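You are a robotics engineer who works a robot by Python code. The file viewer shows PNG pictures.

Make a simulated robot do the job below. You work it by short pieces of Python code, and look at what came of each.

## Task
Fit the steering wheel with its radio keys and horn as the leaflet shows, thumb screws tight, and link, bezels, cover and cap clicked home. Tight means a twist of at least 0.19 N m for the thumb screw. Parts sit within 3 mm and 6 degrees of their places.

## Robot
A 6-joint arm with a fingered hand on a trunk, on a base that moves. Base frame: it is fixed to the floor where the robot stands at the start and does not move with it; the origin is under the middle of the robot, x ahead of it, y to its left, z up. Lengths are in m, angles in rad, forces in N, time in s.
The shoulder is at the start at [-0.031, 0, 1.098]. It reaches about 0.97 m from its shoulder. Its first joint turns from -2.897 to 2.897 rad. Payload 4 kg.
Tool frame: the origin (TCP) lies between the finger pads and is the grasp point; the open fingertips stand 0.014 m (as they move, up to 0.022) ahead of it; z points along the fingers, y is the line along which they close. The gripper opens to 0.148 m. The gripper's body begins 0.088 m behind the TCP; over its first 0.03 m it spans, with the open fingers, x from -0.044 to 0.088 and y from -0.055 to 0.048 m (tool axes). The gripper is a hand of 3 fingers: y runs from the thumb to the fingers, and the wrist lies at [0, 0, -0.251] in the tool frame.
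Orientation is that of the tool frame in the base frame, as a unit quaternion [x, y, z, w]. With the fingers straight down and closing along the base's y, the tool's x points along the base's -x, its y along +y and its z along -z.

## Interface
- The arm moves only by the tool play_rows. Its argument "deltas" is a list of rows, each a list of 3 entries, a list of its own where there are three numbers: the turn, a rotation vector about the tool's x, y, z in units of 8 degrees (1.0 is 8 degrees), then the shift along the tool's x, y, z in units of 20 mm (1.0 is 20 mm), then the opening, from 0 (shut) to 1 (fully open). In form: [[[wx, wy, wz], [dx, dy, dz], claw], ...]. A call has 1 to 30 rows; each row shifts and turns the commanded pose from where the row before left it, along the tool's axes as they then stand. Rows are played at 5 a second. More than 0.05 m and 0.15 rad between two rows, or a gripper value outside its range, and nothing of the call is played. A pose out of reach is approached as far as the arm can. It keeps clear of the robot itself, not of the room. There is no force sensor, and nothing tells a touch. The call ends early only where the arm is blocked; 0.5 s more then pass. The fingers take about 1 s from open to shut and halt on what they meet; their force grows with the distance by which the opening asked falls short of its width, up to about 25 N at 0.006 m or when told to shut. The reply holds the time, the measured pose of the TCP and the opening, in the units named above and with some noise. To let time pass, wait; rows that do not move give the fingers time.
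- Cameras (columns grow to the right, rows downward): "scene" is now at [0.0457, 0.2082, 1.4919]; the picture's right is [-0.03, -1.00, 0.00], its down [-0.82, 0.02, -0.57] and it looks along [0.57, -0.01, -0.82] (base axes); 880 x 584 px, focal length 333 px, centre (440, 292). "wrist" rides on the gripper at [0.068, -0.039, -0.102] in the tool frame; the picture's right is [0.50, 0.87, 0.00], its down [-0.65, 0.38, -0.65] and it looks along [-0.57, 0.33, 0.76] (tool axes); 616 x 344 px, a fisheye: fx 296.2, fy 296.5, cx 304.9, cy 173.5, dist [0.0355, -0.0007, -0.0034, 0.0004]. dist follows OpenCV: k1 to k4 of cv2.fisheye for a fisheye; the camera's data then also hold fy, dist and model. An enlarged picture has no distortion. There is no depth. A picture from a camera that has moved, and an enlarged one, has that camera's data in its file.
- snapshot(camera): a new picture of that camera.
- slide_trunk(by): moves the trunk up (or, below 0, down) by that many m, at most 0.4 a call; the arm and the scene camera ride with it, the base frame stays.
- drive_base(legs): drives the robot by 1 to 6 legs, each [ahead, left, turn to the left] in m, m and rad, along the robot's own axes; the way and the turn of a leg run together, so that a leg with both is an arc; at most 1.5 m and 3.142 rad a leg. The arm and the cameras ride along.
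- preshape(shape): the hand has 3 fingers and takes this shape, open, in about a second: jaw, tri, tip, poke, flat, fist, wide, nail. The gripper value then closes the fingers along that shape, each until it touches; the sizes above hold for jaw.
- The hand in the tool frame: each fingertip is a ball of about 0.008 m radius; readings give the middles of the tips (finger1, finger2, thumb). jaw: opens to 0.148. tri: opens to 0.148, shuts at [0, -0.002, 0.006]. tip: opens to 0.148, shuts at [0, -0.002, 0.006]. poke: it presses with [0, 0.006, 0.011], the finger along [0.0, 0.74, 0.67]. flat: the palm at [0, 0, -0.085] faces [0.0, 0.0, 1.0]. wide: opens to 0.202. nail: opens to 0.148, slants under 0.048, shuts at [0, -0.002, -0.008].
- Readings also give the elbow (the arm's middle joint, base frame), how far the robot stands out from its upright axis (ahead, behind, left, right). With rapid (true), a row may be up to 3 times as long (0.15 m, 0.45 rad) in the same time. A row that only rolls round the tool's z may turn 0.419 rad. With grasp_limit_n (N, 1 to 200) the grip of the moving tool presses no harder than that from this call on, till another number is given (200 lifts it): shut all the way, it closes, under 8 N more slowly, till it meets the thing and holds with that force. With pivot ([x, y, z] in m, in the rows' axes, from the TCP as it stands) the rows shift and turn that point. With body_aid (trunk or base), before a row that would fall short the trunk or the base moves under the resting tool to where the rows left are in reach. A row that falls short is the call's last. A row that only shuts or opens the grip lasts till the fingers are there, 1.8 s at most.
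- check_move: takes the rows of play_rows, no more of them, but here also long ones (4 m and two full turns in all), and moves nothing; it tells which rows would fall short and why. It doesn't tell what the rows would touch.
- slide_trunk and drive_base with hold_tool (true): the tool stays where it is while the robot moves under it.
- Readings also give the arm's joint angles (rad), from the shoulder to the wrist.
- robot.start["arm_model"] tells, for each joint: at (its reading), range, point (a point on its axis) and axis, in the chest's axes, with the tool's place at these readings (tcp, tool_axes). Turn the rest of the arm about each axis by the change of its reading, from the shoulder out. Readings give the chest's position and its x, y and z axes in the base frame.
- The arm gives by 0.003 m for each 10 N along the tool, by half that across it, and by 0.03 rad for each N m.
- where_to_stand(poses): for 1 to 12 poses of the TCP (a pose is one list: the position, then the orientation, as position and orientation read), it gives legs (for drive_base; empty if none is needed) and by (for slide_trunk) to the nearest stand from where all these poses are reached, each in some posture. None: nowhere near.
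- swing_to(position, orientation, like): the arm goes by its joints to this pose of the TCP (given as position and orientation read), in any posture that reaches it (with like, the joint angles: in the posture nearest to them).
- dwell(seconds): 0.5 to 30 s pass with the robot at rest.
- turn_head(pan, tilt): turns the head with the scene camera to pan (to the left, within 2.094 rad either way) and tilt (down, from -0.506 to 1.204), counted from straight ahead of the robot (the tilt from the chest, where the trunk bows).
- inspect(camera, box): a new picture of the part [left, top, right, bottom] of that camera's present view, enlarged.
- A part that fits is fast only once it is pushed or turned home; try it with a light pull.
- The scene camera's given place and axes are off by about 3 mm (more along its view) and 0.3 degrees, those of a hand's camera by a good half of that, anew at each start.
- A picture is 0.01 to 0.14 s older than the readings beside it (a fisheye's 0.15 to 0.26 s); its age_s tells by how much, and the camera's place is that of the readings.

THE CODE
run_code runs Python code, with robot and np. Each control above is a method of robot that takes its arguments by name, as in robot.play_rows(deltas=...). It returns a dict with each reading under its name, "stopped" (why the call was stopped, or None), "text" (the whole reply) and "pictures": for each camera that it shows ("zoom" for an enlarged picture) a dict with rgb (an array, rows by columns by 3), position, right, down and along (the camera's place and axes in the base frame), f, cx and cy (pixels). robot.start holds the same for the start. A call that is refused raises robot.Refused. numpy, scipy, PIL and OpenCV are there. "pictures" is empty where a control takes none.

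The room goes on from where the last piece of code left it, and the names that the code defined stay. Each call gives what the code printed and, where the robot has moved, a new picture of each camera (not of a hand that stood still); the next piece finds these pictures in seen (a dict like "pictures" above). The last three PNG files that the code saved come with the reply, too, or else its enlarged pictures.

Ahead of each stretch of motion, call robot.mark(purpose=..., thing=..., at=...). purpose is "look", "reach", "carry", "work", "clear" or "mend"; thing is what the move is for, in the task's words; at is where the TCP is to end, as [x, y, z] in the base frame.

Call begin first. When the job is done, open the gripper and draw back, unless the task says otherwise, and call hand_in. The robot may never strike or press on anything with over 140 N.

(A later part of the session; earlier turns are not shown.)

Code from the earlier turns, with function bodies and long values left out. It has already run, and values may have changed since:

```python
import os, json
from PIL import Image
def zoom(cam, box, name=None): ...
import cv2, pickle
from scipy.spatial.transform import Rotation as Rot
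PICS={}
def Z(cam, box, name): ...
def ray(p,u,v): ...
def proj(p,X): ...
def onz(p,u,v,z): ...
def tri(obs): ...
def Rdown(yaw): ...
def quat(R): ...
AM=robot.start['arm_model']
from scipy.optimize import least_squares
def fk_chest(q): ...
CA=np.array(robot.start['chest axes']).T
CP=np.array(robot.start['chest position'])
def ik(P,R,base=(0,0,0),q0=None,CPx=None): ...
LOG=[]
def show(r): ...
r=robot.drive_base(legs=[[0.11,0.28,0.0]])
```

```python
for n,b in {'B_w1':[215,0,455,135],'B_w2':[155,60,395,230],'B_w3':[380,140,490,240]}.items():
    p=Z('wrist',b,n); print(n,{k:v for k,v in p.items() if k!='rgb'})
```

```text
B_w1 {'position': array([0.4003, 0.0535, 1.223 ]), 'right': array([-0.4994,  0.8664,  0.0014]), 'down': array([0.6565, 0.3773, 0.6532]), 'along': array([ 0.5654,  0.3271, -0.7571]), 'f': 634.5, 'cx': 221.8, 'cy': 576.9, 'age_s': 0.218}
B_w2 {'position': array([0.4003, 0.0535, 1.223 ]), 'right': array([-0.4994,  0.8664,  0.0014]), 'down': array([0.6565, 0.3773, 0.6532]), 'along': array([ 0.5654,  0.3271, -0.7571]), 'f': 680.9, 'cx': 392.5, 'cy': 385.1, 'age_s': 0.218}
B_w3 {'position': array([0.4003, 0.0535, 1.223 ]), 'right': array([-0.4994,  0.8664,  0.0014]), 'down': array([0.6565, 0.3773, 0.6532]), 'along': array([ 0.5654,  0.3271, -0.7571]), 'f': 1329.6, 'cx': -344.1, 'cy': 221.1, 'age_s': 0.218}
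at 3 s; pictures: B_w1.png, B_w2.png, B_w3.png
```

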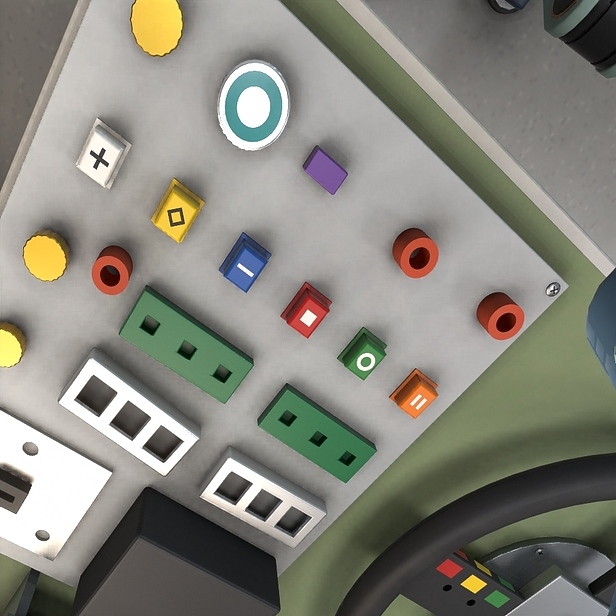

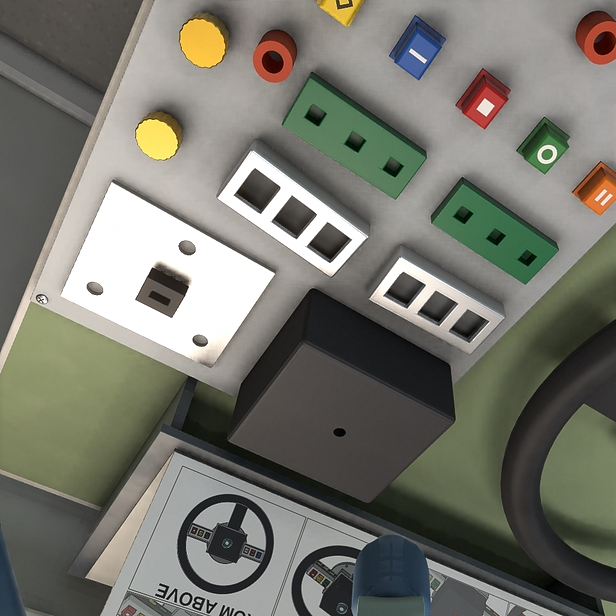

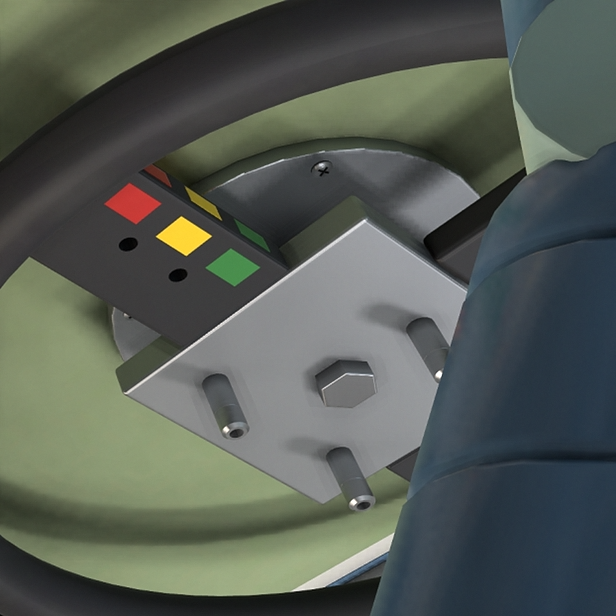

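```python
from scipy import ndimage as ndi
def ortho(p,C,half,res=0.0001,yaw=0.0):
    # top view: rows go along -x(yaw), columns along -y(yaw)
    n=int(round(half/res)); a=np.radians(yaw); ex=np.array([np.cos(a),np.sin(a),0]); ey=np.array([-np.sin(a),np.cos(a),0])
    g=np.arange(-n,n+1)*res
    X=np.array(C)[None,None,:]-g[:,None,None]*ex-g[None,:,None]*ey
    uv=proj(p,X.reshape(-1,3)).reshape(2*n+1,2*n+1,2).astype(np.float32)-PXO
    return cv2.remap(p['rgb'],uv[...,0],uv[...,1],cv2.INTER_CUBIC,borderValue=(0,0,0))
PXO=0.5  # pixel (i,j) has its centre at i+0.5
def symref(p,u,v,z,rad,srch=0.0012):
    C=onz(p,u,v,z); res=0.0001
    im=ortho(p,C,rad+srch+0.0002,res).astype(np.float32); im=cv2.GaussianBlur(im,(0,0),1.0)
    n=im.shape[0]//2; k=int(rad/res); s=int(srch/res)
    yy,xx=np.mgrid[-k:k+1,-k:k+1]; m=(xx**2+yy**2<=k*k)
    E=np.zeros((2*s+1,2*s+1))
    for i in range(-s,s+1):
        for j in range(-s,s+1):
            w=im[n+i-k:n+i+k+1,n+j-k:n+j+k+1]; a=w[m]; b=w[::-1,::-1][m]
            E[i+s,j+s]=((a-b)**2).sum()/(((a-a.mean(0))**2).sum()*2+1e-6)
    i,j=np.unravel_index(E.argmin(),E.shape); e=E[i,j]
    if 0<i<2*s and 0<j<2*s:
        di=0.5*(E[i-1,j]-E[i+1,j])/(E[i-1,j]-2*e+E[i+1,j]); dj=0.5*(E[i,j-1]-E[i,j+1])/(E[i,j-1]-2*e+E[i,j+1])
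    else: di=dj=0; e=9
    X=C+np.array([-(i-s+di)*res,-(j-s+dj)*res,0])
    return proj(p,X)[0],e
FE={ # name: (z, radius)
'hL1':(.9,.0045),'hL2':(.9,.0045),'hR1':(.9,.0045),'hR2':(.9,.0045),
'mBlue':(.9,.008),'mOr':(.9,.008),'mWh':(.9,.008),'mGr':(.9,.008),'mYe':(.9,.008),'mRe':(.9,.008),
'sL':(.93,.003),'sR':(.93,.003),'sN':(.93,.003),
'kOr':(.848,.0062),'kGr':(.848,.0062),'kRe':(.848,.0062),'kBl':(.848,.0062),'kYe':(.848,.0062),'kWh':(.848,.0062),
'cap':(.842,.013),'covh':(.894,.006),'pN':(.836,.0065),'pL':(.836,.0065),'pR':(.836,.0065),
'b1a':(.842,.007),'b1b':(.842,.007),'b1c':(.842,.007),'b2a':(.842,.007),'b2b':(.842,.007),'b2c':(.842,.007),
'sl1':(.854,.007),'sl2':(.854,.007),'sl3':(.854,.007)}
seeds={
'A_hub':{'hL1':(168,227),'hL2':(230,230),'hR1':(685,251),'hR2':(748,254),'mBlue':(125,251),'mOr':(188,254),'mWh':(251,257),'mGr':(646,275),'mYe':(710,278),'mRe':(774,281),'sL':(366,139),'sR':(551,148),'sN':(416,262)},
'B_hub':{'hL1':(131,261),'hL2':(198,264),'hR1':(694,289),'hR2':(763,292),'mBlue':(91,289),'mOr':(159,292),'mWh':(228,296),'mGr':(660,317),'mYe':(729,321),'mRe':(799,324),'sL':(349,167),'sR':(551,177),'sN':(439,311)},
'B_w3':{'hR1':(178,275),'hR2':(128,244),'mGr':(233,268),'mYe':(184,236),'mRe':(132,204),'sR':(236,433),'sL':(363,505)},
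'A_trayN':{'kOr':(150,235),'kGr':(265,241),'kRe':(381,247),'kBl':(497,253),'kYe':(614,259),'kWh':(731,265),'cap':(600,402),'b1a':(180,128),'b1b':(243,131),'b1c':(307,134),'b2a':(435,140),'b2b':(499,144),'b2c':(563,147),'sl1':(126,368),'sl2':(304,367),'sl3':(650,162)},
'A_trayF':{'covh':(282,154),'pN':(593,320),'pL':(506,214),'pR':(671,221)},
'B_trayN':{'kOr':(115,224),'kGr':(233,231),'kRe':(352,237),'kBl':(472,244),'kYe':(592,250),'kWh':(713,257),'cap':(611,405),'b1a':(108,105),'b1b':(173,108),'b1c':(238,112),'b2a':(370,118),'b2b':(435,122),'b2c':(501,125),'sl1':(135,372),'sl2':(314,371),'sl3':(608,146)},
'B_trayF':{'covh':(264,132),'pN':(578,305),'pL':(454,184),'pR':(632,192)},
'B_w1':{'kOr':(418,401),'kGr':(365,361),'kRe':(309,317),'kBl':(245,269),'kYe':(176,216),'kWh':(99,158),'cap':(253,106),'b1a':(347,458),'b1b':(318,439),'b1c':(287,418),'b2a':(221,373),'b2b':(186,350),'b2c':(150,324),'sl1':(506,321),'sl2':(420,257),'sl3':(111,275)},
'B_w2':{'covh':(339,432),'pN':(187,247),'pL':(200,340),'pR':(95,288)},
'w0':{'kWh':(289,215),'kYe':(339,247),'kBl':(386,277),'kRe':(431,305.5),'kGr':(473,332),'kOr':(512,356),'cap':(418.5,182),'covh':(270,522.5),'pN':(155.5,379.5),'pR':(68.5,404.5),'sl3':(275.5,284.5),'sl2':(536,274),'b2b':(318,321)}}
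OBS=[]
for vn,d in seeds.items():
    for k,(u,v) in d.items():
        uv,e=symref(PICS[vn],u+.5,v+.5,*FE[k])
        if e<0.35: OBS.append((vn,k,uv))
        if e>0.15 or np.hypot(*(uv-[u+.5,v+.5]))>1.5: print(vn,k,(u,v),uv.round(1),round(e,2))
def iswrist(p): return p['rgb'].shape[1]!=880
CAL={'s':np.zeros(6),'w':np.zeros(6)}
def corr(p,c=None,extra=None):
    if c is None: c=CAL['w' if iswrist(p) else 's']
    A=np.stack([p['right'],p['down'],p['along']],1); U,_,Vt=np.linalg.svd(A); A=U@Vt
    q=dict(p); q['position']=np.array(p['position'])+A@c[:3]; A2=A@Rot.from_rotvec(c[3:6]).as_matrix()
    if extra is not None:
        q['position']=q['position']+extra[:3]; A2=Rot.from_rotvec(extra[3:]).as_matrix()@A2
    q['right'],q['down'],q['along']=A2.T
    return q
def grp(p): return tuple(np.round(np.r_[p['position'],p['right']],4))
def BA(obs,sp=0.0003,sr=0.0005,verbose=True):
    names=sorted({k for _,k,_ in obs}); names=[k for k in names if len({grp(PICS[v]) for v,kk,_ in obs if kk==k})>1]
    obs=[o for o in obs if o[1] in names]
    gs=sorted({grp(PICS[v]) for v,_,_ in obs}); views=sorted({v for v,_,_ in obs})
    X0=np.array([tri([(corr(PICS[v]),*uv) for v,kk,uv in obs if kk==k])[0] for k in names])
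    by={v:([names.index(k) for vv,k,_ in obs if vv==v],np.array([uv for vv,k,uv in obs if vv==v])) for v in views}
    def f(x,det=False):
        cs,cw=x[:6],x[6:12]; ex=x[12:12+6*len(gs)].reshape(-1,6); X=x[12+6*len(gs):].reshape(-1,3)
        r=[cs[:3]/[.003,.003,.005],cs[3:]/.005,cw[:3]/[.002,.002,.003],cw[3:]/.003,(ex[:,:3]/sp).ravel(),(ex[:,3:]/sr).ravel()]; D={}
        for v in views:
            p=PICS[v]; q=corr(p,cw if iswrist(p) else cs,ex[gs.index(grp(p))]); ii,uv=by[v]
            dist=np.linalg.norm(X[ii]-q['position'],axis=1)[:,None]
            e=(proj(q,X[ii])-uv)*dist/p['f']; D[v]=e
            r.append((e/(0.00008+0.00015*dist)).ravel())
        return D if det else np.concatenate(r)
    x0=np.r_[CAL['s'],CAL['w'],np.zeros(6*len(gs)),X0.ravel()]
    s=least_squares(f,x0,loss='soft_l1',f_scale=2,x_scale=0.001)
    cov=np.linalg.inv(s.jac.T@s.jac); sd=np.sqrt(np.diag(cov))
    CAL['s'],CAL['w']=s.x[:6].copy(),s.x[6:12].copy(); X=s.x[12+6*len(gs):].reshape(-1,3)
    if verbose:
        print('scene',CAL['s']*1e3,sd[:6]*1e3); print('wrist',CAL['w']*1e3,sd[6:12]*1e3)
        for v,e in f(s.x,True).items(): print(v,len(e),'rms mm',round(float(np.sqrt((e**2).mean())*1e3),3),'ex',(s.x[12:12+6*len(gs)].reshape(-1,6)[gs.index(grp(PICS[v]))]*1e3).round(2))
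    return dict(zip(names,X)),dict(zip(names,sd[12+6*len(gs):].reshape(-1,3)))
PT,SD=BA(OBS)
for k in PT: print(k,PT[k],(SD[k]*1e3).round(1))
```

```text
A_hub sR (551, 148) [550.5 147.3] 0.02
B_trayF pN (578, 305) [577.9 304.9] 0.16
B_trayF pL (454, 184) [453.9 184. ] 0.16
B_trayF pR (632, 192) [632.9 192. ] 0.21
B_w1 b1c (287, 418) [287.7 418.6] 0.16
B_w1 b2a (221, 373) [222.2 374.5] 0.3
B_w1 b2b (186, 350) [186.3 351.9] 0.35
B_w1 b2c (150, 324) [149.8 326.2] 9
B_w2 pN (187, 247) [187.2 248. ] 0.22
B_w2 pL (200, 340) [200.2 340.9] 0.24
B_w2 pR (95, 288) [ 94.9 288.7] 0.26
w0 pN (155.5, 379.5) [156. 380.] 0.37
w0 pR (68.5, 404.5) [ 68.8 405. ] 0.25
scene [ 2.2721 -0.8535  1.9046  2.6916 -0.774  -0.4575] [1.9374 1.9291 2.6176 2.5237 1.3842 1.379 ]
wrist [ 1.1151  0.086   0.0457  1.308  -0.2818 -0.4429] [1.8177 1.7262 2.5574 1.9084 1.8201 1.6601]
A_hub 13 rms mm 0.016 ex [ 0.17  0.13  0.03  0.34 -0.31  0.3 ]
A_trayF 4 rms mm 0.042 ex [ 0.17  0.13  0.03  0.34 -0.31  0.3 ]
A_trayN 16 rms mm 0.026 ex [ 0.17  0.13  0.03  0.34 -0.31  0.3 ]
B_hub 13 rms mm 0.012 ex [-0.16 -0.15 -0.04 -0.33  0.28 -0.29]
B_trayF 4 rms mm 0.046 ex [-0.16 -0.15 -0.04 -0.33  0.28 -0.29]
B_trayN 16 rms mm 0.026 ex [-0.16 -0.15 -0.04 -0.33  0.28 -0.29]
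B_w1 14 rms mm 0.015 ex [ 0.19  0.19  0.05 -0.04 -0.25  0.42]
B_w2 4 rms mm 0.036 ex [ 0.19  0.19  0.05 -0.04 -0.25  0.42]
B_w3 7 rms mm 0.016 ex [ 0.19  0.19  0.05 -0.04 -0.25  0.42]
w0 12 rms mm 0.044 ex [-0.2  -0.16 -0.05  0.01  0.27 -0.42]
b1a [0.5479 0.2388 0.8444] [2.4 2.  2.4]
b1b [0.5457 0.213  0.8444] [2.4 2.  2.4]
b1c [0.5435 0.1872 0.8444] [2.4 2.  2.4]
b2a [0.5391 0.1356 0.8444] [2.4 2.  2.4]
b2b [0.5368 0.1099 0.8446] [2.3 2.  2.4]
b2c [0.5346 0.0841 0.8445] [2.4 2.  2.5]
cap [0.4165 0.0822 0.844 ] [2.3 2.  2.4]
covh [0.6981 0.1859 0.8959] [2.3 2.  2.5]
hL1 [0.6061 0.5916 0.8755] [2.5 2.1 2.6]
hL2 [0.604  0.5659 0.8754] [2.5 2.1 2.6]
hR1 [0.5881 0.3793 0.8752] [2.4 2.  2.4]
hR2 [0.5859 0.3535 0.8752] [2.4 2.  2.4]
kBl [0.4793 0.1158 0.8509] [2.3 2.  2.4]
kGr [0.487  0.205  0.8508] [2.3 2.  2.4]
kOr [0.4909 0.2497 0.8508] [2.3 2.  2.4]
kRe [0.4832 0.1604 0.8508] [2.3 2.  2.4]
kWh [0.4716 0.0265 0.8509] [2.3 2.  2.4]
kYe [0.4754 0.0711 0.8509] [2.3 2.  2.4]
mBlue [0.5935 0.6056 0.8757] [2.5 2.2 2.6]
mGr [0.5755 0.3934 0.8754] [2.4 2.  2.4]
mOr [0.5914 0.5799 0.8756] [2.5 2.1 2.6]
mRe [0.5711 0.3418 0.8753] [2.4 2.  2.4]
mWh [0.5892 0.5541 0.8755] [2.5 2.1 2.6]
mYe [0.5733 0.3676 0.8753] [2.4 2.  2.4]
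pL [0.7189 0.0823 0.8382] [2.4 2.  2.6]
pN [0.6523 0.05   0.8384] [2.4 2.  2.6]
pR [0.7122 0.007  0.8384] [2.4 2.  2.6]
sL [0.6291 0.5077 0.9008] [2.4 2.1 2.5]
sN [0.5624 0.4755 0.9009] [2.4 2.1 2.5]
sR [0.6228 0.4323 0.9006] [2.4 2.1 2.5]
sl1 [0.4279 0.2571 0.8567] [2.3 2.  2.4]
sl2 [0.4269 0.1919 0.8567] [2.3 2.  2.4]
sl3 [0.5172 0.0529 0.8566] [2.3 2.  2.4]
at 3 s; pictures: none, as the robot has not moved
```

```python
YAW=-4.9
def EX(y=None):
    a=np.radians(YAW if y is None else y); return np.array([np.cos(a),np.sin(a),0]),np.array([-np.sin(a),np.cos(a),0])
ex,ey=EX(); ez=np.array([0,0,1.])
def ogrid(p,C,hx,hy,res=0.0002,yaw=None,step=0.005,label='',grid=True):
    e1,e2=EX(yaw); nx=int(round(hx/res)); ny=int(round(hy/res))
    gx=np.arange(-nx,nx+1)*res; gy=np.arange(-ny,ny+1)*res
    X=np.array(C)[None,None,:]-gx[:,None,None]*e1-gy[None,:,None]*e2
    uv=proj(p,X.reshape(-1,3)).reshape(len(gx),len(gy),2).astype(np.float32)-PXO
    im=cv2.remap(p['rgb'],uv[...,0],uv[...,1],cv2.INTER_CUBIC).copy()
    if grid:
        ov=im.copy()
        for k in range(-int(hx/step),int(hx/step)+1):
            r=int(round(nx-k*step/res)); ov[r,:]=(255,0,255) if k==0 else (0,255,255)
        for k in range(-int(hy/step),int(hy/step)+1):
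            c=int(round(ny-k*step/res)); ov[:,c]=(255,0,255) if k==0 else (0,255,255)
        im=cv2.addWeighted(im,0.65,ov,0.35,0)
    cv2.putText(im,label,(3,12),0,0.45,(255,255,0),1)
    return im
def save(ims,name,cols=2):
    h=max(i.shape[0] for i in ims); w=max(i.shape[1] for i in ims); rows=(len(ims)+cols-1)//cols
    out=np.zeros((rows*(h+2),cols*(w+2),3),np.uint8)
    for n,i in enumerate(ims): out[(n//cols)*(h+2):(n//cols)*(h+2)+i.shape[0],(n%cols)*(w+2):(n%cols)*(w+2)+i.shape[1]]=i
    Image.fromarray(out).save(name)
C=lambda n:corr(PICS[n])
save([ogrid(C(v),PT[k],0.025,0.05,label=v+k) for k in ('b1b','b2b') for v in ('A_trayN','B_w1')],'a.png')
save([ogrid(C(v),PT[k],0.018,0.018,res=0.0001,label=v+k) for k in ('kWh','kRe') for v in ('A_trayN','B_w1','w0')],'b.png',3)
HUB=(PT['hL1']+PT['hL2']+PT['hR1']+PT['hR2'])/4
save([ogrid(C(v),HUB,0.06,0.16,res=0.0003,step=0.01,label=v) for v in ('B_hub','A_hub')],'c.png',1)
print(HUB)
for k in ('hL1','hL2','hR1','hR2','sL','sR','sN','mBlue','mOr'): d=PT[k]-HUB; print(k,np.array([d@ex,d@ey,d[2]])*1e3)
```

```text
[0.596  0.4726 0.8753]
hL1 [ -0.083  119.4579   0.1641]
hL2 [-0.0439 93.6181  0.1031]
hR1 [  0.0554 -93.6087  -0.1011]
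hR2 [   0.0715 -119.4672   -0.1661]
sL [29.9355 37.8336 25.4448]
sR [ 30.086  -37.8058  25.2715]
sN [-33.688    0.063   25.5165]
mBlue [-13.8462 132.2979   0.3517]
mOr [-13.7934 106.4942   0.2865]
at 3 s; pictures: a.png, b.png, c.png
```

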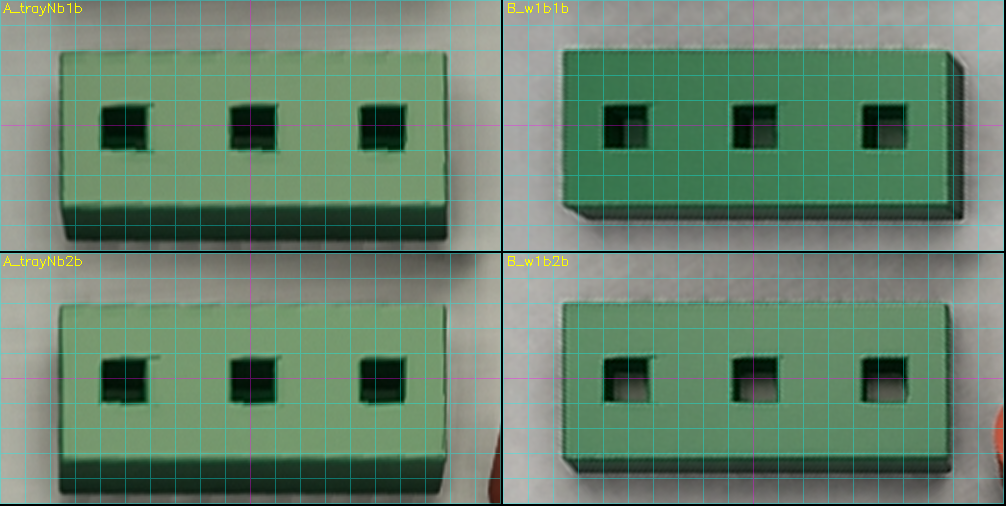

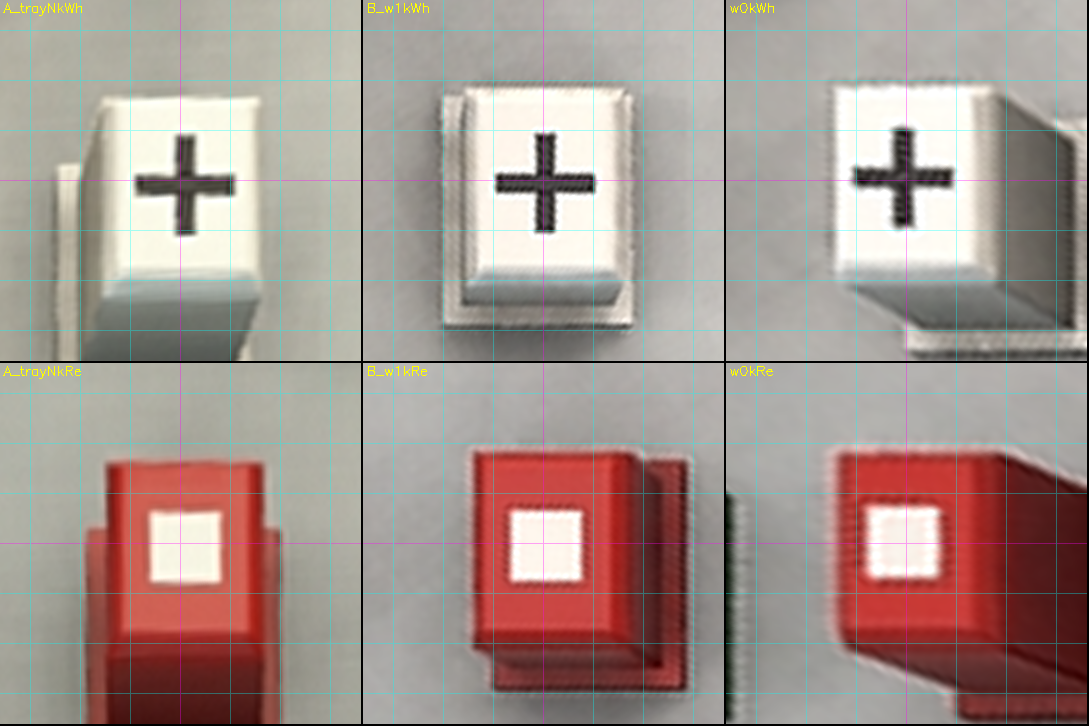

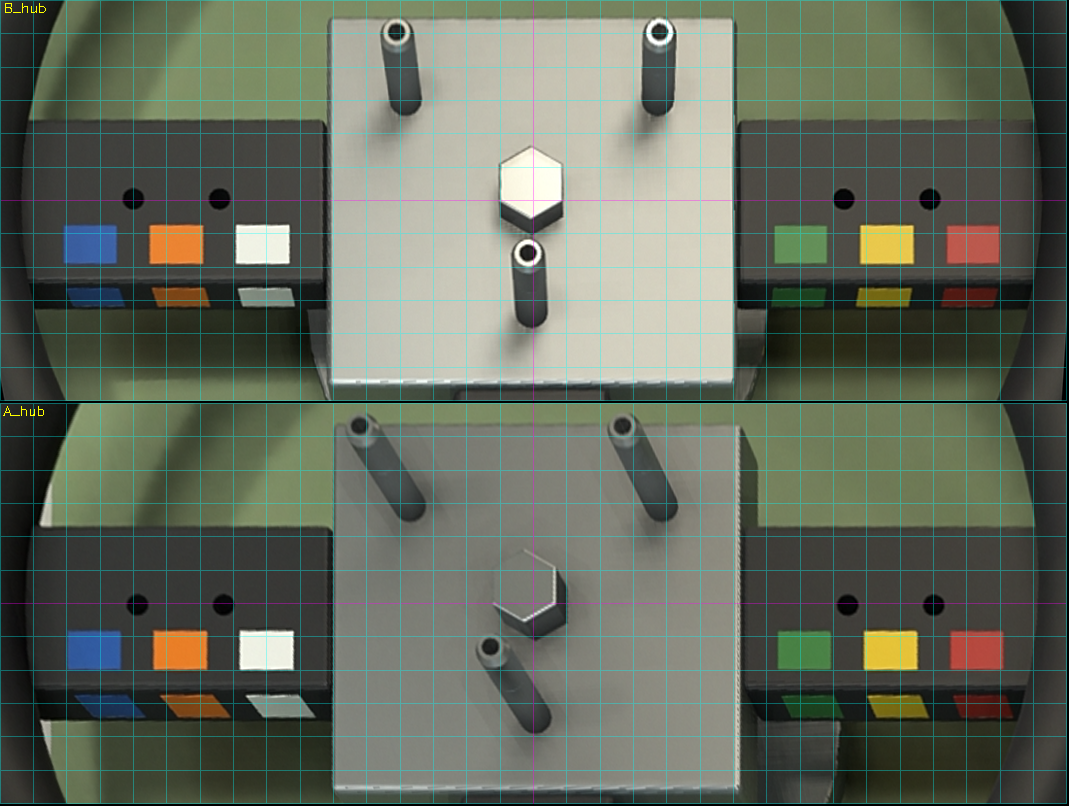

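```python
import time
for i in range(6):
    r=robot.snapshot(camera='wrist'); p=r['pictures']['wrist']
    print(r.get('time_s'),r.get('position'),r.get('orientation'),p['position'].tolist(),p['right'].tolist(),p['along'].tolist())
print(r.keys()); print(r['text'])
for i in range(3):
    r=robot.snapshot(camera='scene'); p=r['pictures']['scene']
    print(p['position'].tolist(),p['right'].tolist(),p['along'].tolist())
print([m for m in dir(robot) if not m.startswith('_')])
```

```text
None None None [0.4003, 0.0535, 1.223] [-0.4994, 0.8664, 0.0014] [0.5654, 0.3271, -0.7571]
None None None [0.4003, 0.0535, 1.223] [-0.4994, 0.8664, 0.0014] [0.5654, 0.3271, -0.7571]
None None None [0.4003, 0.0535, 1.223] [-0.4994, 0.8664, 0.0014] [0.5654, 0.3271, -0.7571]
None None None [0.4003, 0.0535, 1.223] [-0.4994, 0.8664, 0.0014] [0.5654, 0.3271, -0.7571]
None None None [0.4003, 0.0535, 1.223] [-0.4994, 0.8664, 0.0014] [0.5654, 0.3271, -0.7571]
None None None [0.4003, 0.0535, 1.223] [-0.4994, 0.8664, 0.0014] [0.5654, 0.3271, -0.7571]
dict_keys(['stopped', 'text', 'taken', 'pictures'])
taken
[0.1556, 0.4879, 1.4919] [-0.0256, -0.9997, -0.0003] [0.5711, -0.0144, -0.8207]
[0.1556, 0.4879, 1.4919] [-0.0256, -0.9997, -0.0003] [0.5711, -0.0144, -0.8207]
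[0.1556, 0.4879, 1.4919] [-0.0256, -0.9997, -0.0003] [0.5711, -0.0144, -0.8207]
['Refused', 'start']
at 3 s; pictures: none, as the robot has not moved
```

```python
ST={'P':np.array([0.4686,0.0925,1.1217]),'R':Rdown(90.0),'g':1.0}
RC_w=None
def yawof(R): return np.degrees(np.arctan2(R[1,1],R[0,1]))
def rows_from(poses):
    P,R=ST['P'].copy(),ST['R'].copy(); rows=[]
    for Pn,Rn,g in poses:
        d=R.T@(Pn-P); w=Rot.from_matrix(R.T@Rn).as_rotvec()
        rows.append([(w/np.radians(8)).tolist(),(d/0.02).tolist(),float(np.clip(g,0,1))]); P,R=Pn,Rn
    return rows
def play(poses,quiet=False,**kw):
    global LAST
    for i in range(0,len(poses),30):
        ch=poses[i:i+30]
        r=robot.play_rows(deltas=rows_from(ch),**kw)
        ST['P'],ST['R'],ST['g']=np.array(ch[-1][0]).copy(),np.array(ch[-1][1]).copy(),ch[-1][2]
        LAST=r; LOG.append({k:v for k,v in r.items() if k!='pictures'}); LOG[-1]['cmd']=(ST['P'].copy(),ST['R'].copy(),ST['g'])
        if r['stopped']: print('STOPPED',r['stopped'],r['text']); raise RuntimeError('stopped')
    if not quiet: status()
    return r
def status(r=None):
    r=r or LAST
    Rm=Rot.from_quat(r['orientation']).as_matrix()
    print('t',r['time_s'],'cmd',ST['P'],'yaw %.1f'%yawof(ST['R']),'| meas-cmd mm',((np.array(r['position'])-ST['P'])*1e3).round(1),'mrad',(Rot.from_matrix(Rm@ST['R'].T).as_rotvec()*1e3).round(0),'w',r['width'],'g',round(ST['g'],3))
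    print('   tips',r['fingertips'],'q',r['joint angles'])
def plan(wps,v=0.04,w=0.13,blend=0.025,vend=0.006,vstart=0.008,acc=0.012):
    """wps: list of (P, yaw or R, g); corners rounded; v: m per row."""
    K=[(ST['P'],ST['R'],ST['g'])]+[(np.array(P,float),Rdown(y) if np.isscalar(y) else y,g) for P,y,g in wps]
    D=[]; 
    segs=[]
    for (P0,R0,g0),(P1,R1,g1) in zip(K[:-1],K[1:]):
        rv=Rot.from_matrix(R1@R0.T).as_rotvec(); L=max(np.linalg.norm(P1-P0),np.linalg.norm(rv)*v/w,1e-6); segs.append((L,P1-P0,rv,g1-g0))
    cum=np.r_[0,np.cumsum([s[0] for s in segs])]; T=cum[-1]
    def lin(s):
        s=min(max(s,0),T); i=min(np.searchsorted(cum,s,side='right')-1,len(segs)-1); u=(s-cum[i])/segs[i][0]
        return K[i][0]+u*segs[i][1],Rot.from_rotvec(u*segs[i][2]).as_matrix()@K[i][1],K[i][2]+u*segs[i][3]
    def at(s):
        P,R,g=lin(s)
        for i in range(1,len(segs)):
            b=min(blend,segs[i-1][0]/2,segs[i][0]/2)
            if abs(s-cum[i])<b:
                u=(s-cum[i]+b)/(2*b); P=(1-u)**2*lin(cum[i]-b)[0]+2*u*(1-u)*K[i][0]+u*u*lin(cum[i]+b)[0]
        return P,R,g
    n=1
    while True:
        st=np.array([min(v,vstart+acc*i,vend+acc*(n-1-i)) for i in range(n)])
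        if st.sum()>=T-1e-9: break
        n+=1
    ss=np.cumsum(st)*T/st.sum()
    return [at(s) for s in ss]
def go(wps,quiet=False,limit=None,**kw):
    k={} if limit is None else {'grasp_limit_n':limit}
    return play(plan(wps,**kw),quiet=quiet,**k)
def grip(g,limit=None,n=1):
    k={} if limit is None else {'grasp_limit_n':limit}
    return play([(ST['P'],ST['R'],g)]*n,**k)
def G(r): return (2*(r-0.008))/0.148   # opening for a tip-centre radius r
T=PT['b1b']+ex*0.0078
robot.mark(purpose='reach',thing='left key board',at=[T[0],T[1],0.85])
go([([T[0],T[1],0.915],YAW,G(0.037))])
print(LAST['text'])
```

```text
t 6.9 cmd [0.5535 0.2123 0.915 ] yaw -4.9 | meas-cmd mm [ 0.3 -0.6 -0.7] mrad [-3.  3.  2.] w 0.0574 g 0.392
   tips [[0.0322, 0.0181, 0.0062], [-0.0311, 0.0175, 0.0057], [-0.0008, -0.0362, 0.006]] q [0.145, 0.384, 0.0, 1.887, 0.028, 0.723, -0.084]
time_s: 6.9
position: [0.5538, 0.2117, 0.9143]
orientation: [0.736, 0.677, -0.002, 0.0]
width: 0.0574
shape: jaw
fingertips: [[0.0322, 0.0181, 0.0062], [-0.0311, 0.0175, 0.0057], [-0.0008, -0.0362, 0.006]]
joint angles: [0.145, 0.384, 0.0, 1.887, 0.028, 0.723, -0.084]
elbow: [0.302, 0.2545, 1.3972]
joints allow a turn about the tool's z of: [2.967, -2.793]
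trunk travel left (down, up): [-0.25, 0.067]
robot x, y, heading: [0.1097, 0.2793, -0.003]
stands out: [0.497, 0.293, 0.336, 0.26]
chest position: [0.0492, 0.2808, 1.1029]
chest axes: [[0.988, 0.0, -0.1544], [0.0, 1.0, 0.0], [0.1544, 0.0, 0.988]]
head pan, tilt: [-0.026, 0.963]
at 7 s; pictures: scene, wrist
```

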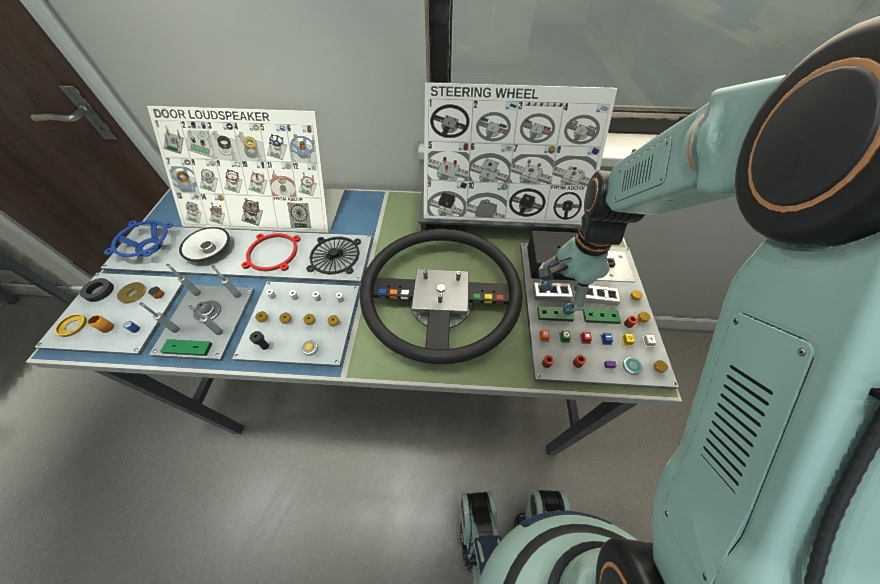

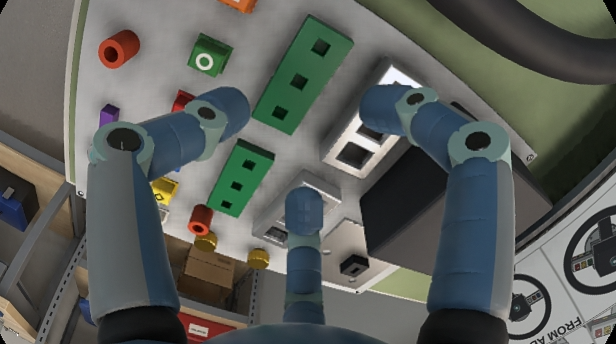

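```python
p=Z('scene',[510,235,640,335],'C_s')
p=Z('wrist',[170,0,380,150],'C_w1')
p=Z('wrist',[170,110,400,290],'C_w2')
print({k:v for k,v in p.items() if k!='rgb'})
def auto(vn,names=None,srch=0.0015,emax=0.2,verbose=True):
    p=PICS[vn]; q=corr(p); out=[]
    H,W=p['rgb'].shape[:2]
    for k in (names or PT):
        X=PT[k]
        if (X-q['position'])@q['along']<0.03: continue
        u,v=proj(q,X)[0]; m=FE[k][1]*p['f']/np.linalg.norm(X-q['position'])
        if not(m<u<W-m and m<v<H-m): continue
        uv,e=symref(q,u,v,X[2],FE[k][1],srch)
        d=onz(q,*uv,X[2])-X
        if verbose: print(vn,k,'e %.2f'%e,(d[:2]*1e3).round(2))
        if e<emax: out.append((vn,k,uv))
    return out
new=auto('C_w1',srch=0.003)+auto('C_w2',srch=0.003)
```

```text
{'position': array([0.5207, 0.283 , 1.0161]), 'right': array([ 0.904 ,  0.4276, -0.0044]), 'down': array([ 0.3254, -0.6812,  0.6557]), 'along': array([ 0.2774, -0.5942, -0.7549]), 'f': 716.6, 'cx': 366.4, 'cy': 232.7, 'age_s': 0.226}
C_w1 b1a e 9.00 [3.  1.6]
C_w1 b1b e 9.00 [3.  1.7]
C_w1 b1c e 9.00 [3.  1.9]
C_w1 b2a e 9.00 [3.  2.2]
C_w1 kBl e 9.00 [0.1 3. ]
C_w1 kGr e 9.00 [-3.   1.5]
C_w1 kOr e 9.00 [3.  1.6]
C_w1 kRe e 1.30 [1.21 2.12]
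C_w2 b1c e 9.00 [3.  1.9]
C_w2 b2a e 9.00 [3.  2.2]
C_w2 b2b e 9.00 [3.  2.5]
C_w2 b2c e 9.00 [3.  2.8]
C_w2 kRe e 9.00 [-3. -3.]
C_w2 pL e 1.27 [-2.89  1.39]
C_w2 pN e 0.46 [2.53 0.15]
C_w2 pR e 9.00 [3.  0.9]
C_w2 sl3 e 9.00 [3. 3.]
at 7 s; pictures: C_s.png, C_w1.png, C_w2.png
```

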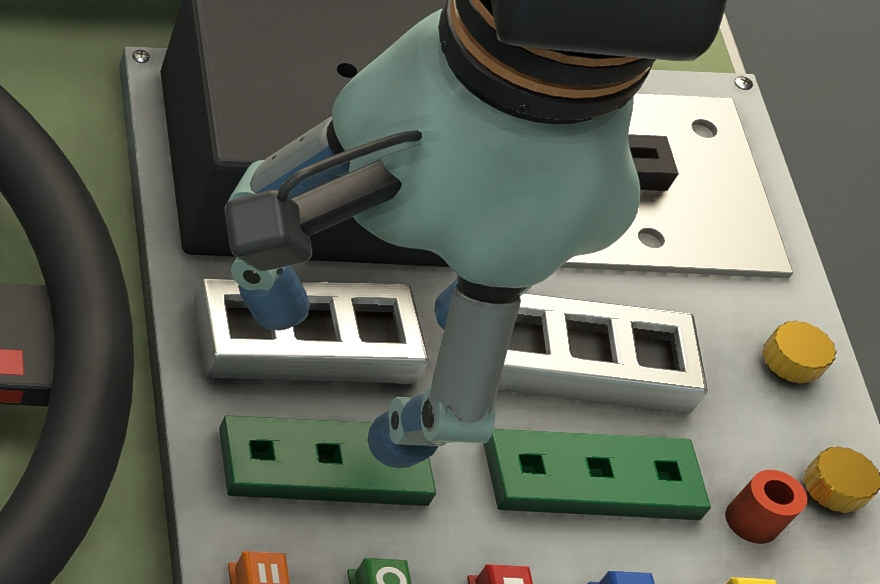

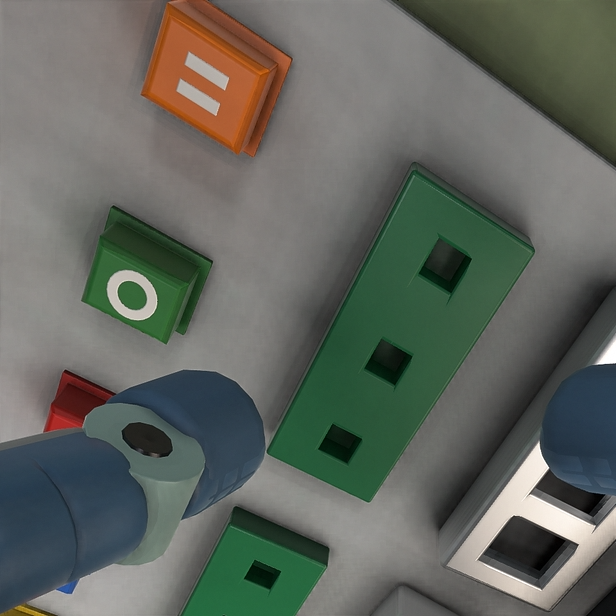

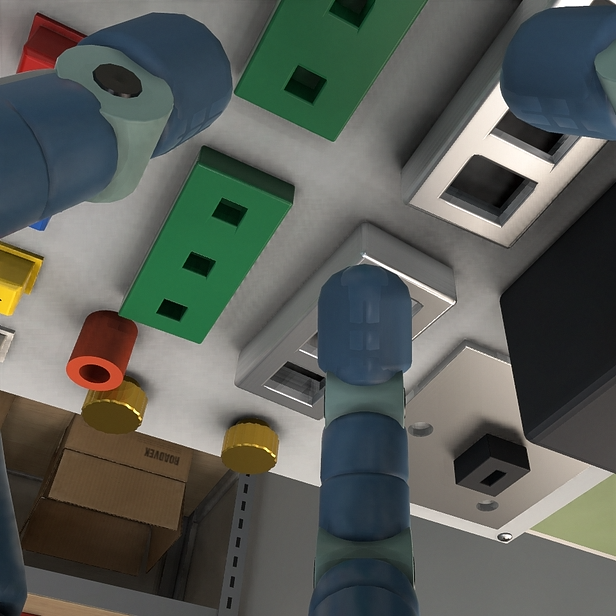

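```python
def seedobs(vn,d,emax=0.35):
    out=[]
    for k,(u,v) in d.items():
        uv,e=symref(corr(PICS[vn]),u+.5,v+.5,PT[k][2] if k in PT else FE[k][0],FE[k][1])
        print(vn,k,uv.round(1),round(e,2),((onz(corr(PICS[vn]),*uv,PT[k][2])-PT[k])[:2]*1e3).round(1) if k in PT else '')
        if e<emax: out.append((vn,k,uv))
    return out
OBS+=seedobs('C_w1',{'kOr':(202,84),'kGr':(132,296),'b1a':(445,265),'b1b':(388,361),'b1c':(340,443),'b2a':(262,574)})
OBS+=seedobs('C_w2',{'b1c':(305,83),'b2a':(229,212),'b2b':(198,264),'b2c':(172,309),'sl3':(94,373),'pN':(420,429),'pR':(487,505)})
OBS+=auto('C_s',['b1a','b1b','b2a','b2b','b2c','sl3','pN','pR'])
PT,SD=BA(OBS)
for k in ('b1a','b1b','b1c','b2b','hL1','hL2','hR1','hR2','kOr','kWh'): print(k,PT[k],(SD[k]*1e3).round(1))
```

```text
C_w1 kOr [202.8  84.5] 0.02 [4.1 1.5]
C_w1 kGr [132.3 295.8] 0.02 [4.2 1.8]
C_w1 b1a [445.5 266.5] 0.22 [3.8 1.5]
C_w1 b1b [388.6 362.6] 0.09 [3.8 1.7]
C_w1 b1c [340.3 444.2] 0.05 [3.8 1.8]
C_w1 b2a [262.7 575.2] 0.03 [3.8 2.2]
C_w2 b1c [305.6  84.9] 0.05 [3.8 1.9]
C_w2 b2a [229.9 212.5] 0.03 [3.8 2.2]
C_w2 b2b [199.2 264.5] 0.03 [4.  2.5]
C_w2 b2c [172.  310.3] 0.03 [4.  2.7]
C_w2 sl3 [ 94.8 373.9] 0.03 [4.2 3.4]
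C_w2 pN [421.5 431.5] 9 [4.6 1.4]
C_w2 pR [487.9 506.9] 9 [4.3 1.9]
C_s b1a e 0.04 [0.51 0.43]
C_s b1b e 0.04 [0.5  0.41]
C_s b2a e 0.03 [0.5 0.4]
C_s b2b e 0.03 [0.52 0.43]
C_s b2c e 0.03 [0.55 0.39]
C_s sl3 e 0.01 [0.51 0.42]
C_s pN e 0.17 [0.54 0.46]
C_s pR e 0.21 [0.57 0.55]
scene [ 2.4149 -0.7491  3.0729  4.8706 -0.2508 -0.6864] [1.0257 1.5827 1.9974 1.7068 1.2235 1.2904]
wrist [-0.4371  0.732   0.807   0.1948 -1.8892 -1.3792] [0.6744 1.4403 1.6809 1.2461 1.5447 1.4305]
A_hub 13 rms mm 0.014 ex [ 0.17  0.09  0.03  0.24 -0.32  0.26]
A_trayF 4 rms mm 0.039 ex [ 0.17  0.09  0.03  0.24 -0.32  0.26]
A_trayN 16 rms mm 0.028 ex [ 0.17  0.09  0.03  0.24 -0.32  0.26]
B_hub 13 rms mm 0.011 ex [-0.08 -0.04 -0.   -0.15  0.12 -0.12]
B_trayF 4 rms mm 0.041 ex [-0.08 -0.04 -0.   -0.15  0.12 -0.12]
B_trayN 16 rms mm 0.023 ex [-0.08 -0.04 -0.   -0.15  0.12 -0.12]
B_w1 14 rms mm 0.024 ex [ 0.33  0.42 -0.18  0.04 -0.25  0.62]
B_w2 4 rms mm 0.029 ex [ 0.33  0.42 -0.18  0.04 -0.25  0.62]
B_w3 7 rms mm 0.014 ex [ 0.33  0.42 -0.18  0.04 -0.25  0.62]
C_s 7 rms mm 0.024 ex [-0.07 -0.07 -0.04 -0.08  0.15 -0.13]
C_w1 6 rms mm 0.01 ex [-0.03 -0.    0.33 -0.18 -0.   -0.19]
C_w2 5 rms mm 0.028 ex [-0.03 -0.    0.33 -0.18 -0.   -0.19]
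w0 12 rms mm 0.05 ex [-0.31 -0.38 -0.11 -0.11  0.42 -0.36]
b1a [0.5507 0.2381 0.8435] [0.5 0.4 2.2]
b1b [0.5485 0.2123 0.8435] [0.5 0.4 2.2]
b1c [0.5463 0.1864 0.8435] [0.5 0.4 2.2]
b2b [0.5396 0.109  0.8436] [0.4 0.4 2.2]
hL1 [0.609  0.5915 0.8745] [1.  0.9 2.4]
hL2 [0.6068 0.5657 0.8744] [1.  0.8 2.4]
hR1 [0.5908 0.3789 0.8743] [0.6 0.6 2.2]
hR2 [0.5886 0.353  0.8743] [0.6 0.5 2.2]
kOr [0.4936 0.249  0.8497] [0.5 0.5 2.2]
kWh [0.4742 0.0255 0.8499] [0.4 0.4 2.2]
at 7 s; pictures: none, as the robot has not moved
```

```python
tl=np.radians(40.85); 
CW_R=np.stack([[0.5,0.8660254,0],[-0.8660254*np.cos(tl),0.5*np.cos(tl),-np.sin(tl)],[-0.8660254*np.sin(tl),0.5*np.sin(tl),np.cos(tl)]],1)
CW_P=np.array([0.0680,-0.0392,-0.1016])
def toolpose(p):
    A=np.stack([p['right'],p['down'],p['along']],1); U,_,Vt=np.linalg.svd(A); A=U@Vt
    R=A@CW_R.T; return np.array(p['position'])-R@CW_P,R
Pt,Rt=toolpose(PICS['C_w1']); print(Pt,Rot.from_matrix(Rt@ST['R'].T).as_rotvec()*1e3)
def circ3(q,Xc,r):
    d=Xc-q['position']; L=np.linalg.norm(d); d=d/L; a=np.cross(d,[0.3,0.5,0.1]); a/=np.linalg.norm(a); b=np.cross(d,a)
    t=np.linspace(0,2*np.pi,60); rr=r*np.sqrt(1-(r/L)**2)
    return Xc-d*r*r/L+rr*(np.cos(t)[:,None]*a+np.sin(t)[:,None]*b)
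def draw(im,q,X,col,closed=False):
    uv=proj(q,X)-PXO; cv2.polylines(im,[np.round(uv*16).astype(np.int32)],closed,col,1,cv2.LINE_AA,4)
ims=[]
Z('wrist',[195,70,275,150],'t1'); Z('wrist',[345,70,425,150],'t2'); Z('wrist',[265,165,345,245],'t3'); Z('scene',[530,270,600,320],'t4')
for vn in ('t1','t2','t3','t4'):
    q=corr(PICS[vn]); im=PICS[vn]['rgb'].copy()
    for t in LAST['fingertips']:
        for r,c in ((0.008,(255,255,0)),(0.010,(255,0,0))): draw(im,q,circ3(q,Pt+Rt@np.array(t),r),c)
    ims.append(im)
save(ims[:3],'a.png',3); save(ims[3:],'b.png',1)
for n in ('t1','t2','t3','t4'): os.remove(n+'.png')
```

```text
[0.5539 0.2116 0.9147] [-3.8932  3.0239  3.7517]
at 7 s; pictures: a.png, b.png
```

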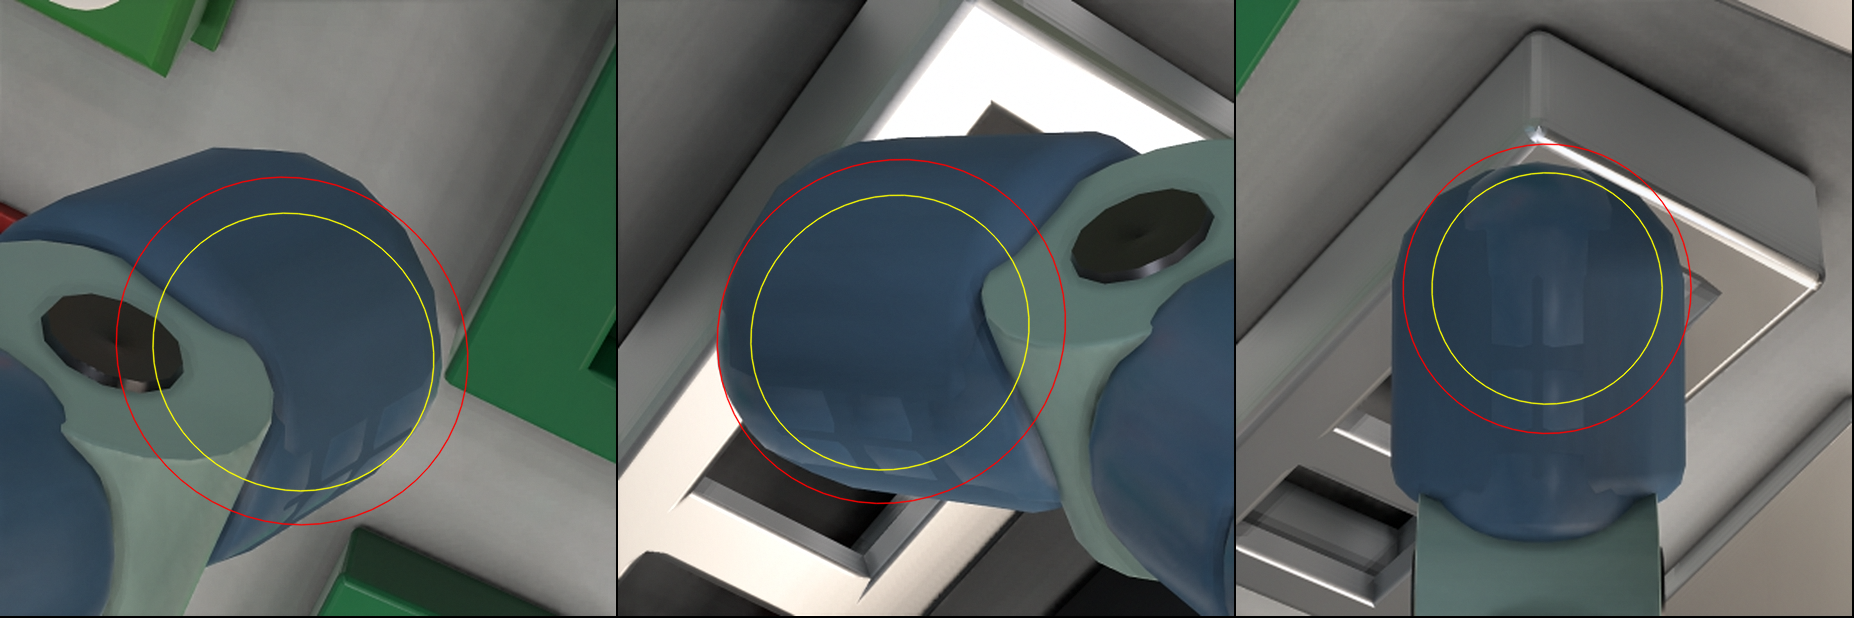

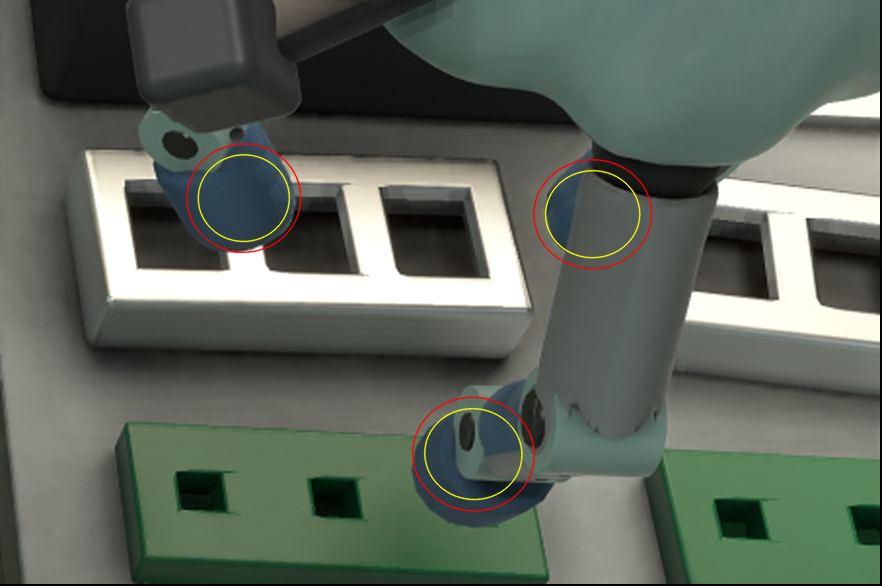

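```python
C=lambda n:corr(PICS[n])
def gcorr(n):
    return corr(PICS[n],None,EXTRA.get(grp(PICS[n])))
def BA(obs,sp=0.0003,sr=0.0007,verbose=True):
    global EXTRA
    names=sorted({k for _,k,_ in obs}); names=[k for k in names if len({grp(PICS[v]) for v,kk,_ in obs if kk==k})>1]
    obs=[o for o in obs if o[1] in names]
    gs=sorted({grp(PICS[v]) for v,_,_ in obs}); views=sorted({v for v,_,_ in obs})
    isA={v:(v.startswith('A_') or v=='w0') for v in views}
    X0=np.array([PT[k] if k in PT else tri([(corr(PICS[v]),*uv) for v,kk,uv in obs if kk==k])[0] for k in names])
    by={v:([names.index(k) for vv,k,_ in obs if vv==v],np.array([uv for vv,k,uv in obs if vv==v])) for v in views}
    gi={v:gs.index(grp(PICS[v])) for v in views}; ng=len(gs)
    def exof(x,v):
        e=x[15+6*gi[v]:21+6*gi[v]].copy()
        if isA[v]:
            pp=PICS[v]['position']; e+=np.array([x[12]-x[14]*pp[1],x[13]+x[14]*pp[0],0,0,0,x[14]])
        return e
    def f(x,det=False):
        cs,cw=x[:6],x[6:12]; e_=x[15:15+6*ng].reshape(-1,6); X=x[15+6*ng:].reshape(-1,3)
        r=[cs[:3]/[.002,.002,.004],cs[3:]/.004,cw[:3]/[.0012,.0012,.0024],cw[3:]/.0025,x[12:15]/[.003,.003,.005],(e_[:,:3]/sp).ravel(),(e_[:,3:]/sr).ravel()]; D={}
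        for v in views:
            p=PICS[v]; q=corr(p,cw if iswrist(p) else cs,exof(x,v)); ii,uv=by[v]
            dist=np.linalg.norm(X[ii]-q['position'],axis=1)[:,None]
            e=(proj(q,X[ii])-uv)*dist/p['f']; D[v]=e
            r.append((e/(0.00005+0.00005*dist)).ravel())
        return D if det else np.concatenate(r)
    x0=np.r_[CAL['s'],CAL['w'],np.zeros(3+6*ng),X0.ravel()]
    s=least_squares(f,x0,x_scale=0.001,max_nfev=15)
    cov=np.linalg.inv(s.jac.T@s.jac); sd=np.sqrt(np.diag(cov))
    CAL['s'],CAL['w']=s.x[:6].copy(),s.x[6:12].copy(); X=s.x[15+6*ng:].reshape(-1,3)
    EXTRA={grp(PICS[v]):exof(s.x,v) for v in views}
    print('scene',(CAL['s']*1e3).round(2),(sd[:6]*1e3).round(1)); print('wrist',(CAL['w']*1e3).round(2),(sd[6:12]*1e3).round(1),'A',(s.x[12:15]*1e3).round(2))
    if verbose:
        for v,e in f(s.x,True).items(): print(v,len(e),'rms mm',round(float(np.sqrt((e**2).mean())*1e3),3),'ex',(s.x[15+6*gi[v]:21+6*gi[v]]*1e3).round(2))
    return dict(zip(names,X)),dict(zip(names,sd[15+6*ng:].reshape(-1,3)))
PT,SD=BA(OBS)
for k in ('b1a','b1b','b1c','b2b','hL1','hL2','hR1','hR2','kOr','kWh'): print(k,PT[k],(SD[k]*1e3).round(1))
print(np.linalg.norm(PT['kOr']-PT['kWh'])/5,np.linalg.norm(PT['hL1']-PT['hR2']),np.linalg.norm(PT['sL']-PT['sR']))
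C=gcorr
for k,(a,b) in {'z1 nl':((126,424),(201,494)),'z1 fl':((118,348),(290,545))}.items(): pass
M=(PT['b1b']+PT['b2b'])/2+ex*0.03
save([ogrid(C(v),M+ez*0.0065,0.06,0.11,res=0.00022,step=0.01,label=v) for v in ('A_trayF','B_w2')],'a.png',1)
```

```text
scene [ 1.03 -0.35  1.45  4.83 -0.33 -0.33] [1.  1.1 1.8 1.2 1.3 1.7]
wrist [-0.28  0.23  0.61  0.06 -1.89 -0.7 ] [0.5 0.9 1.2 0.9 1.5 1.6] A [-0.81 -1.37 -0.77]
A_hub 13 rms mm 0.012 ex [ 0.19  0.21 -0.04  0.44 -0.42  0.86]
A_trayF 4 rms mm 0.022 ex [ 0.19  0.21 -0.04  0.44 -0.42  0.86]
A_trayN 16 rms mm 0.023 ex [ 0.19  0.21 -0.04  0.44 -0.42  0.86]
B_hub 13 rms mm 0.01 ex [-0.12 -0.12  0.07 -0.2   0.11 -0.43]
B_trayF 4 rms mm 0.019 ex [-0.12 -0.12  0.07 -0.2   0.11 -0.43]
B_trayN 16 rms mm 0.017 ex [-0.12 -0.12  0.07 -0.2   0.11 -0.43]
B_w1 14 rms mm 0.022 ex [ 0.22  0.25  0.06 -0.27 -0.41  0.55]
B_w2 4 rms mm 0.022 ex [ 0.22  0.25  0.06 -0.27 -0.41  0.55]
B_w3 7 rms mm 0.01 ex [ 0.22  0.25  0.06 -0.27 -0.41  0.55]
C_s 7 rms mm 0.017 ex [-0.07 -0.12 -0.04 -0.24  0.16 -0.42]
C_w1 6 rms mm 0.012 ex [-0.03 -0.   -0.06 -0.02  0.13 -0.5 ]
C_w2 5 rms mm 0.021 ex [-0.03 -0.   -0.06 -0.02  0.13 -0.5 ]
w0 12 rms mm 0.019 ex [-0.2  -0.22 -0.    0.27  0.37 -0.11]
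b1a [0.5508 0.2384 0.8422] [0.4 0.4 1.5]
b1b [0.5485 0.2125 0.8422] [0.4 0.4 1.5]
b1c [0.5463 0.1866 0.8422] [0.4 0.4 1.5]
b2b [0.5395 0.1089 0.8423] [0.4 0.3 1.5]
hL1 [0.6094 0.5931 0.8734] [1.  1.  1.6]
hL2 [0.6072 0.5672 0.8734] [0.9 1.  1.6]
hR1 [0.5911 0.3797 0.8732] [0.6 0.6 1.5]
hR2 [0.5889 0.3538 0.8731] [0.5 0.6 1.5]
kOr [0.4934 0.2495 0.8485] [0.5 0.4 1.5]
kWh [0.4738 0.0251 0.8486] [0.4 0.4 1.5]
0.04504030865149537 0.24019121277100083 0.0760520516276872
at 7 s; pictures: a.png
```

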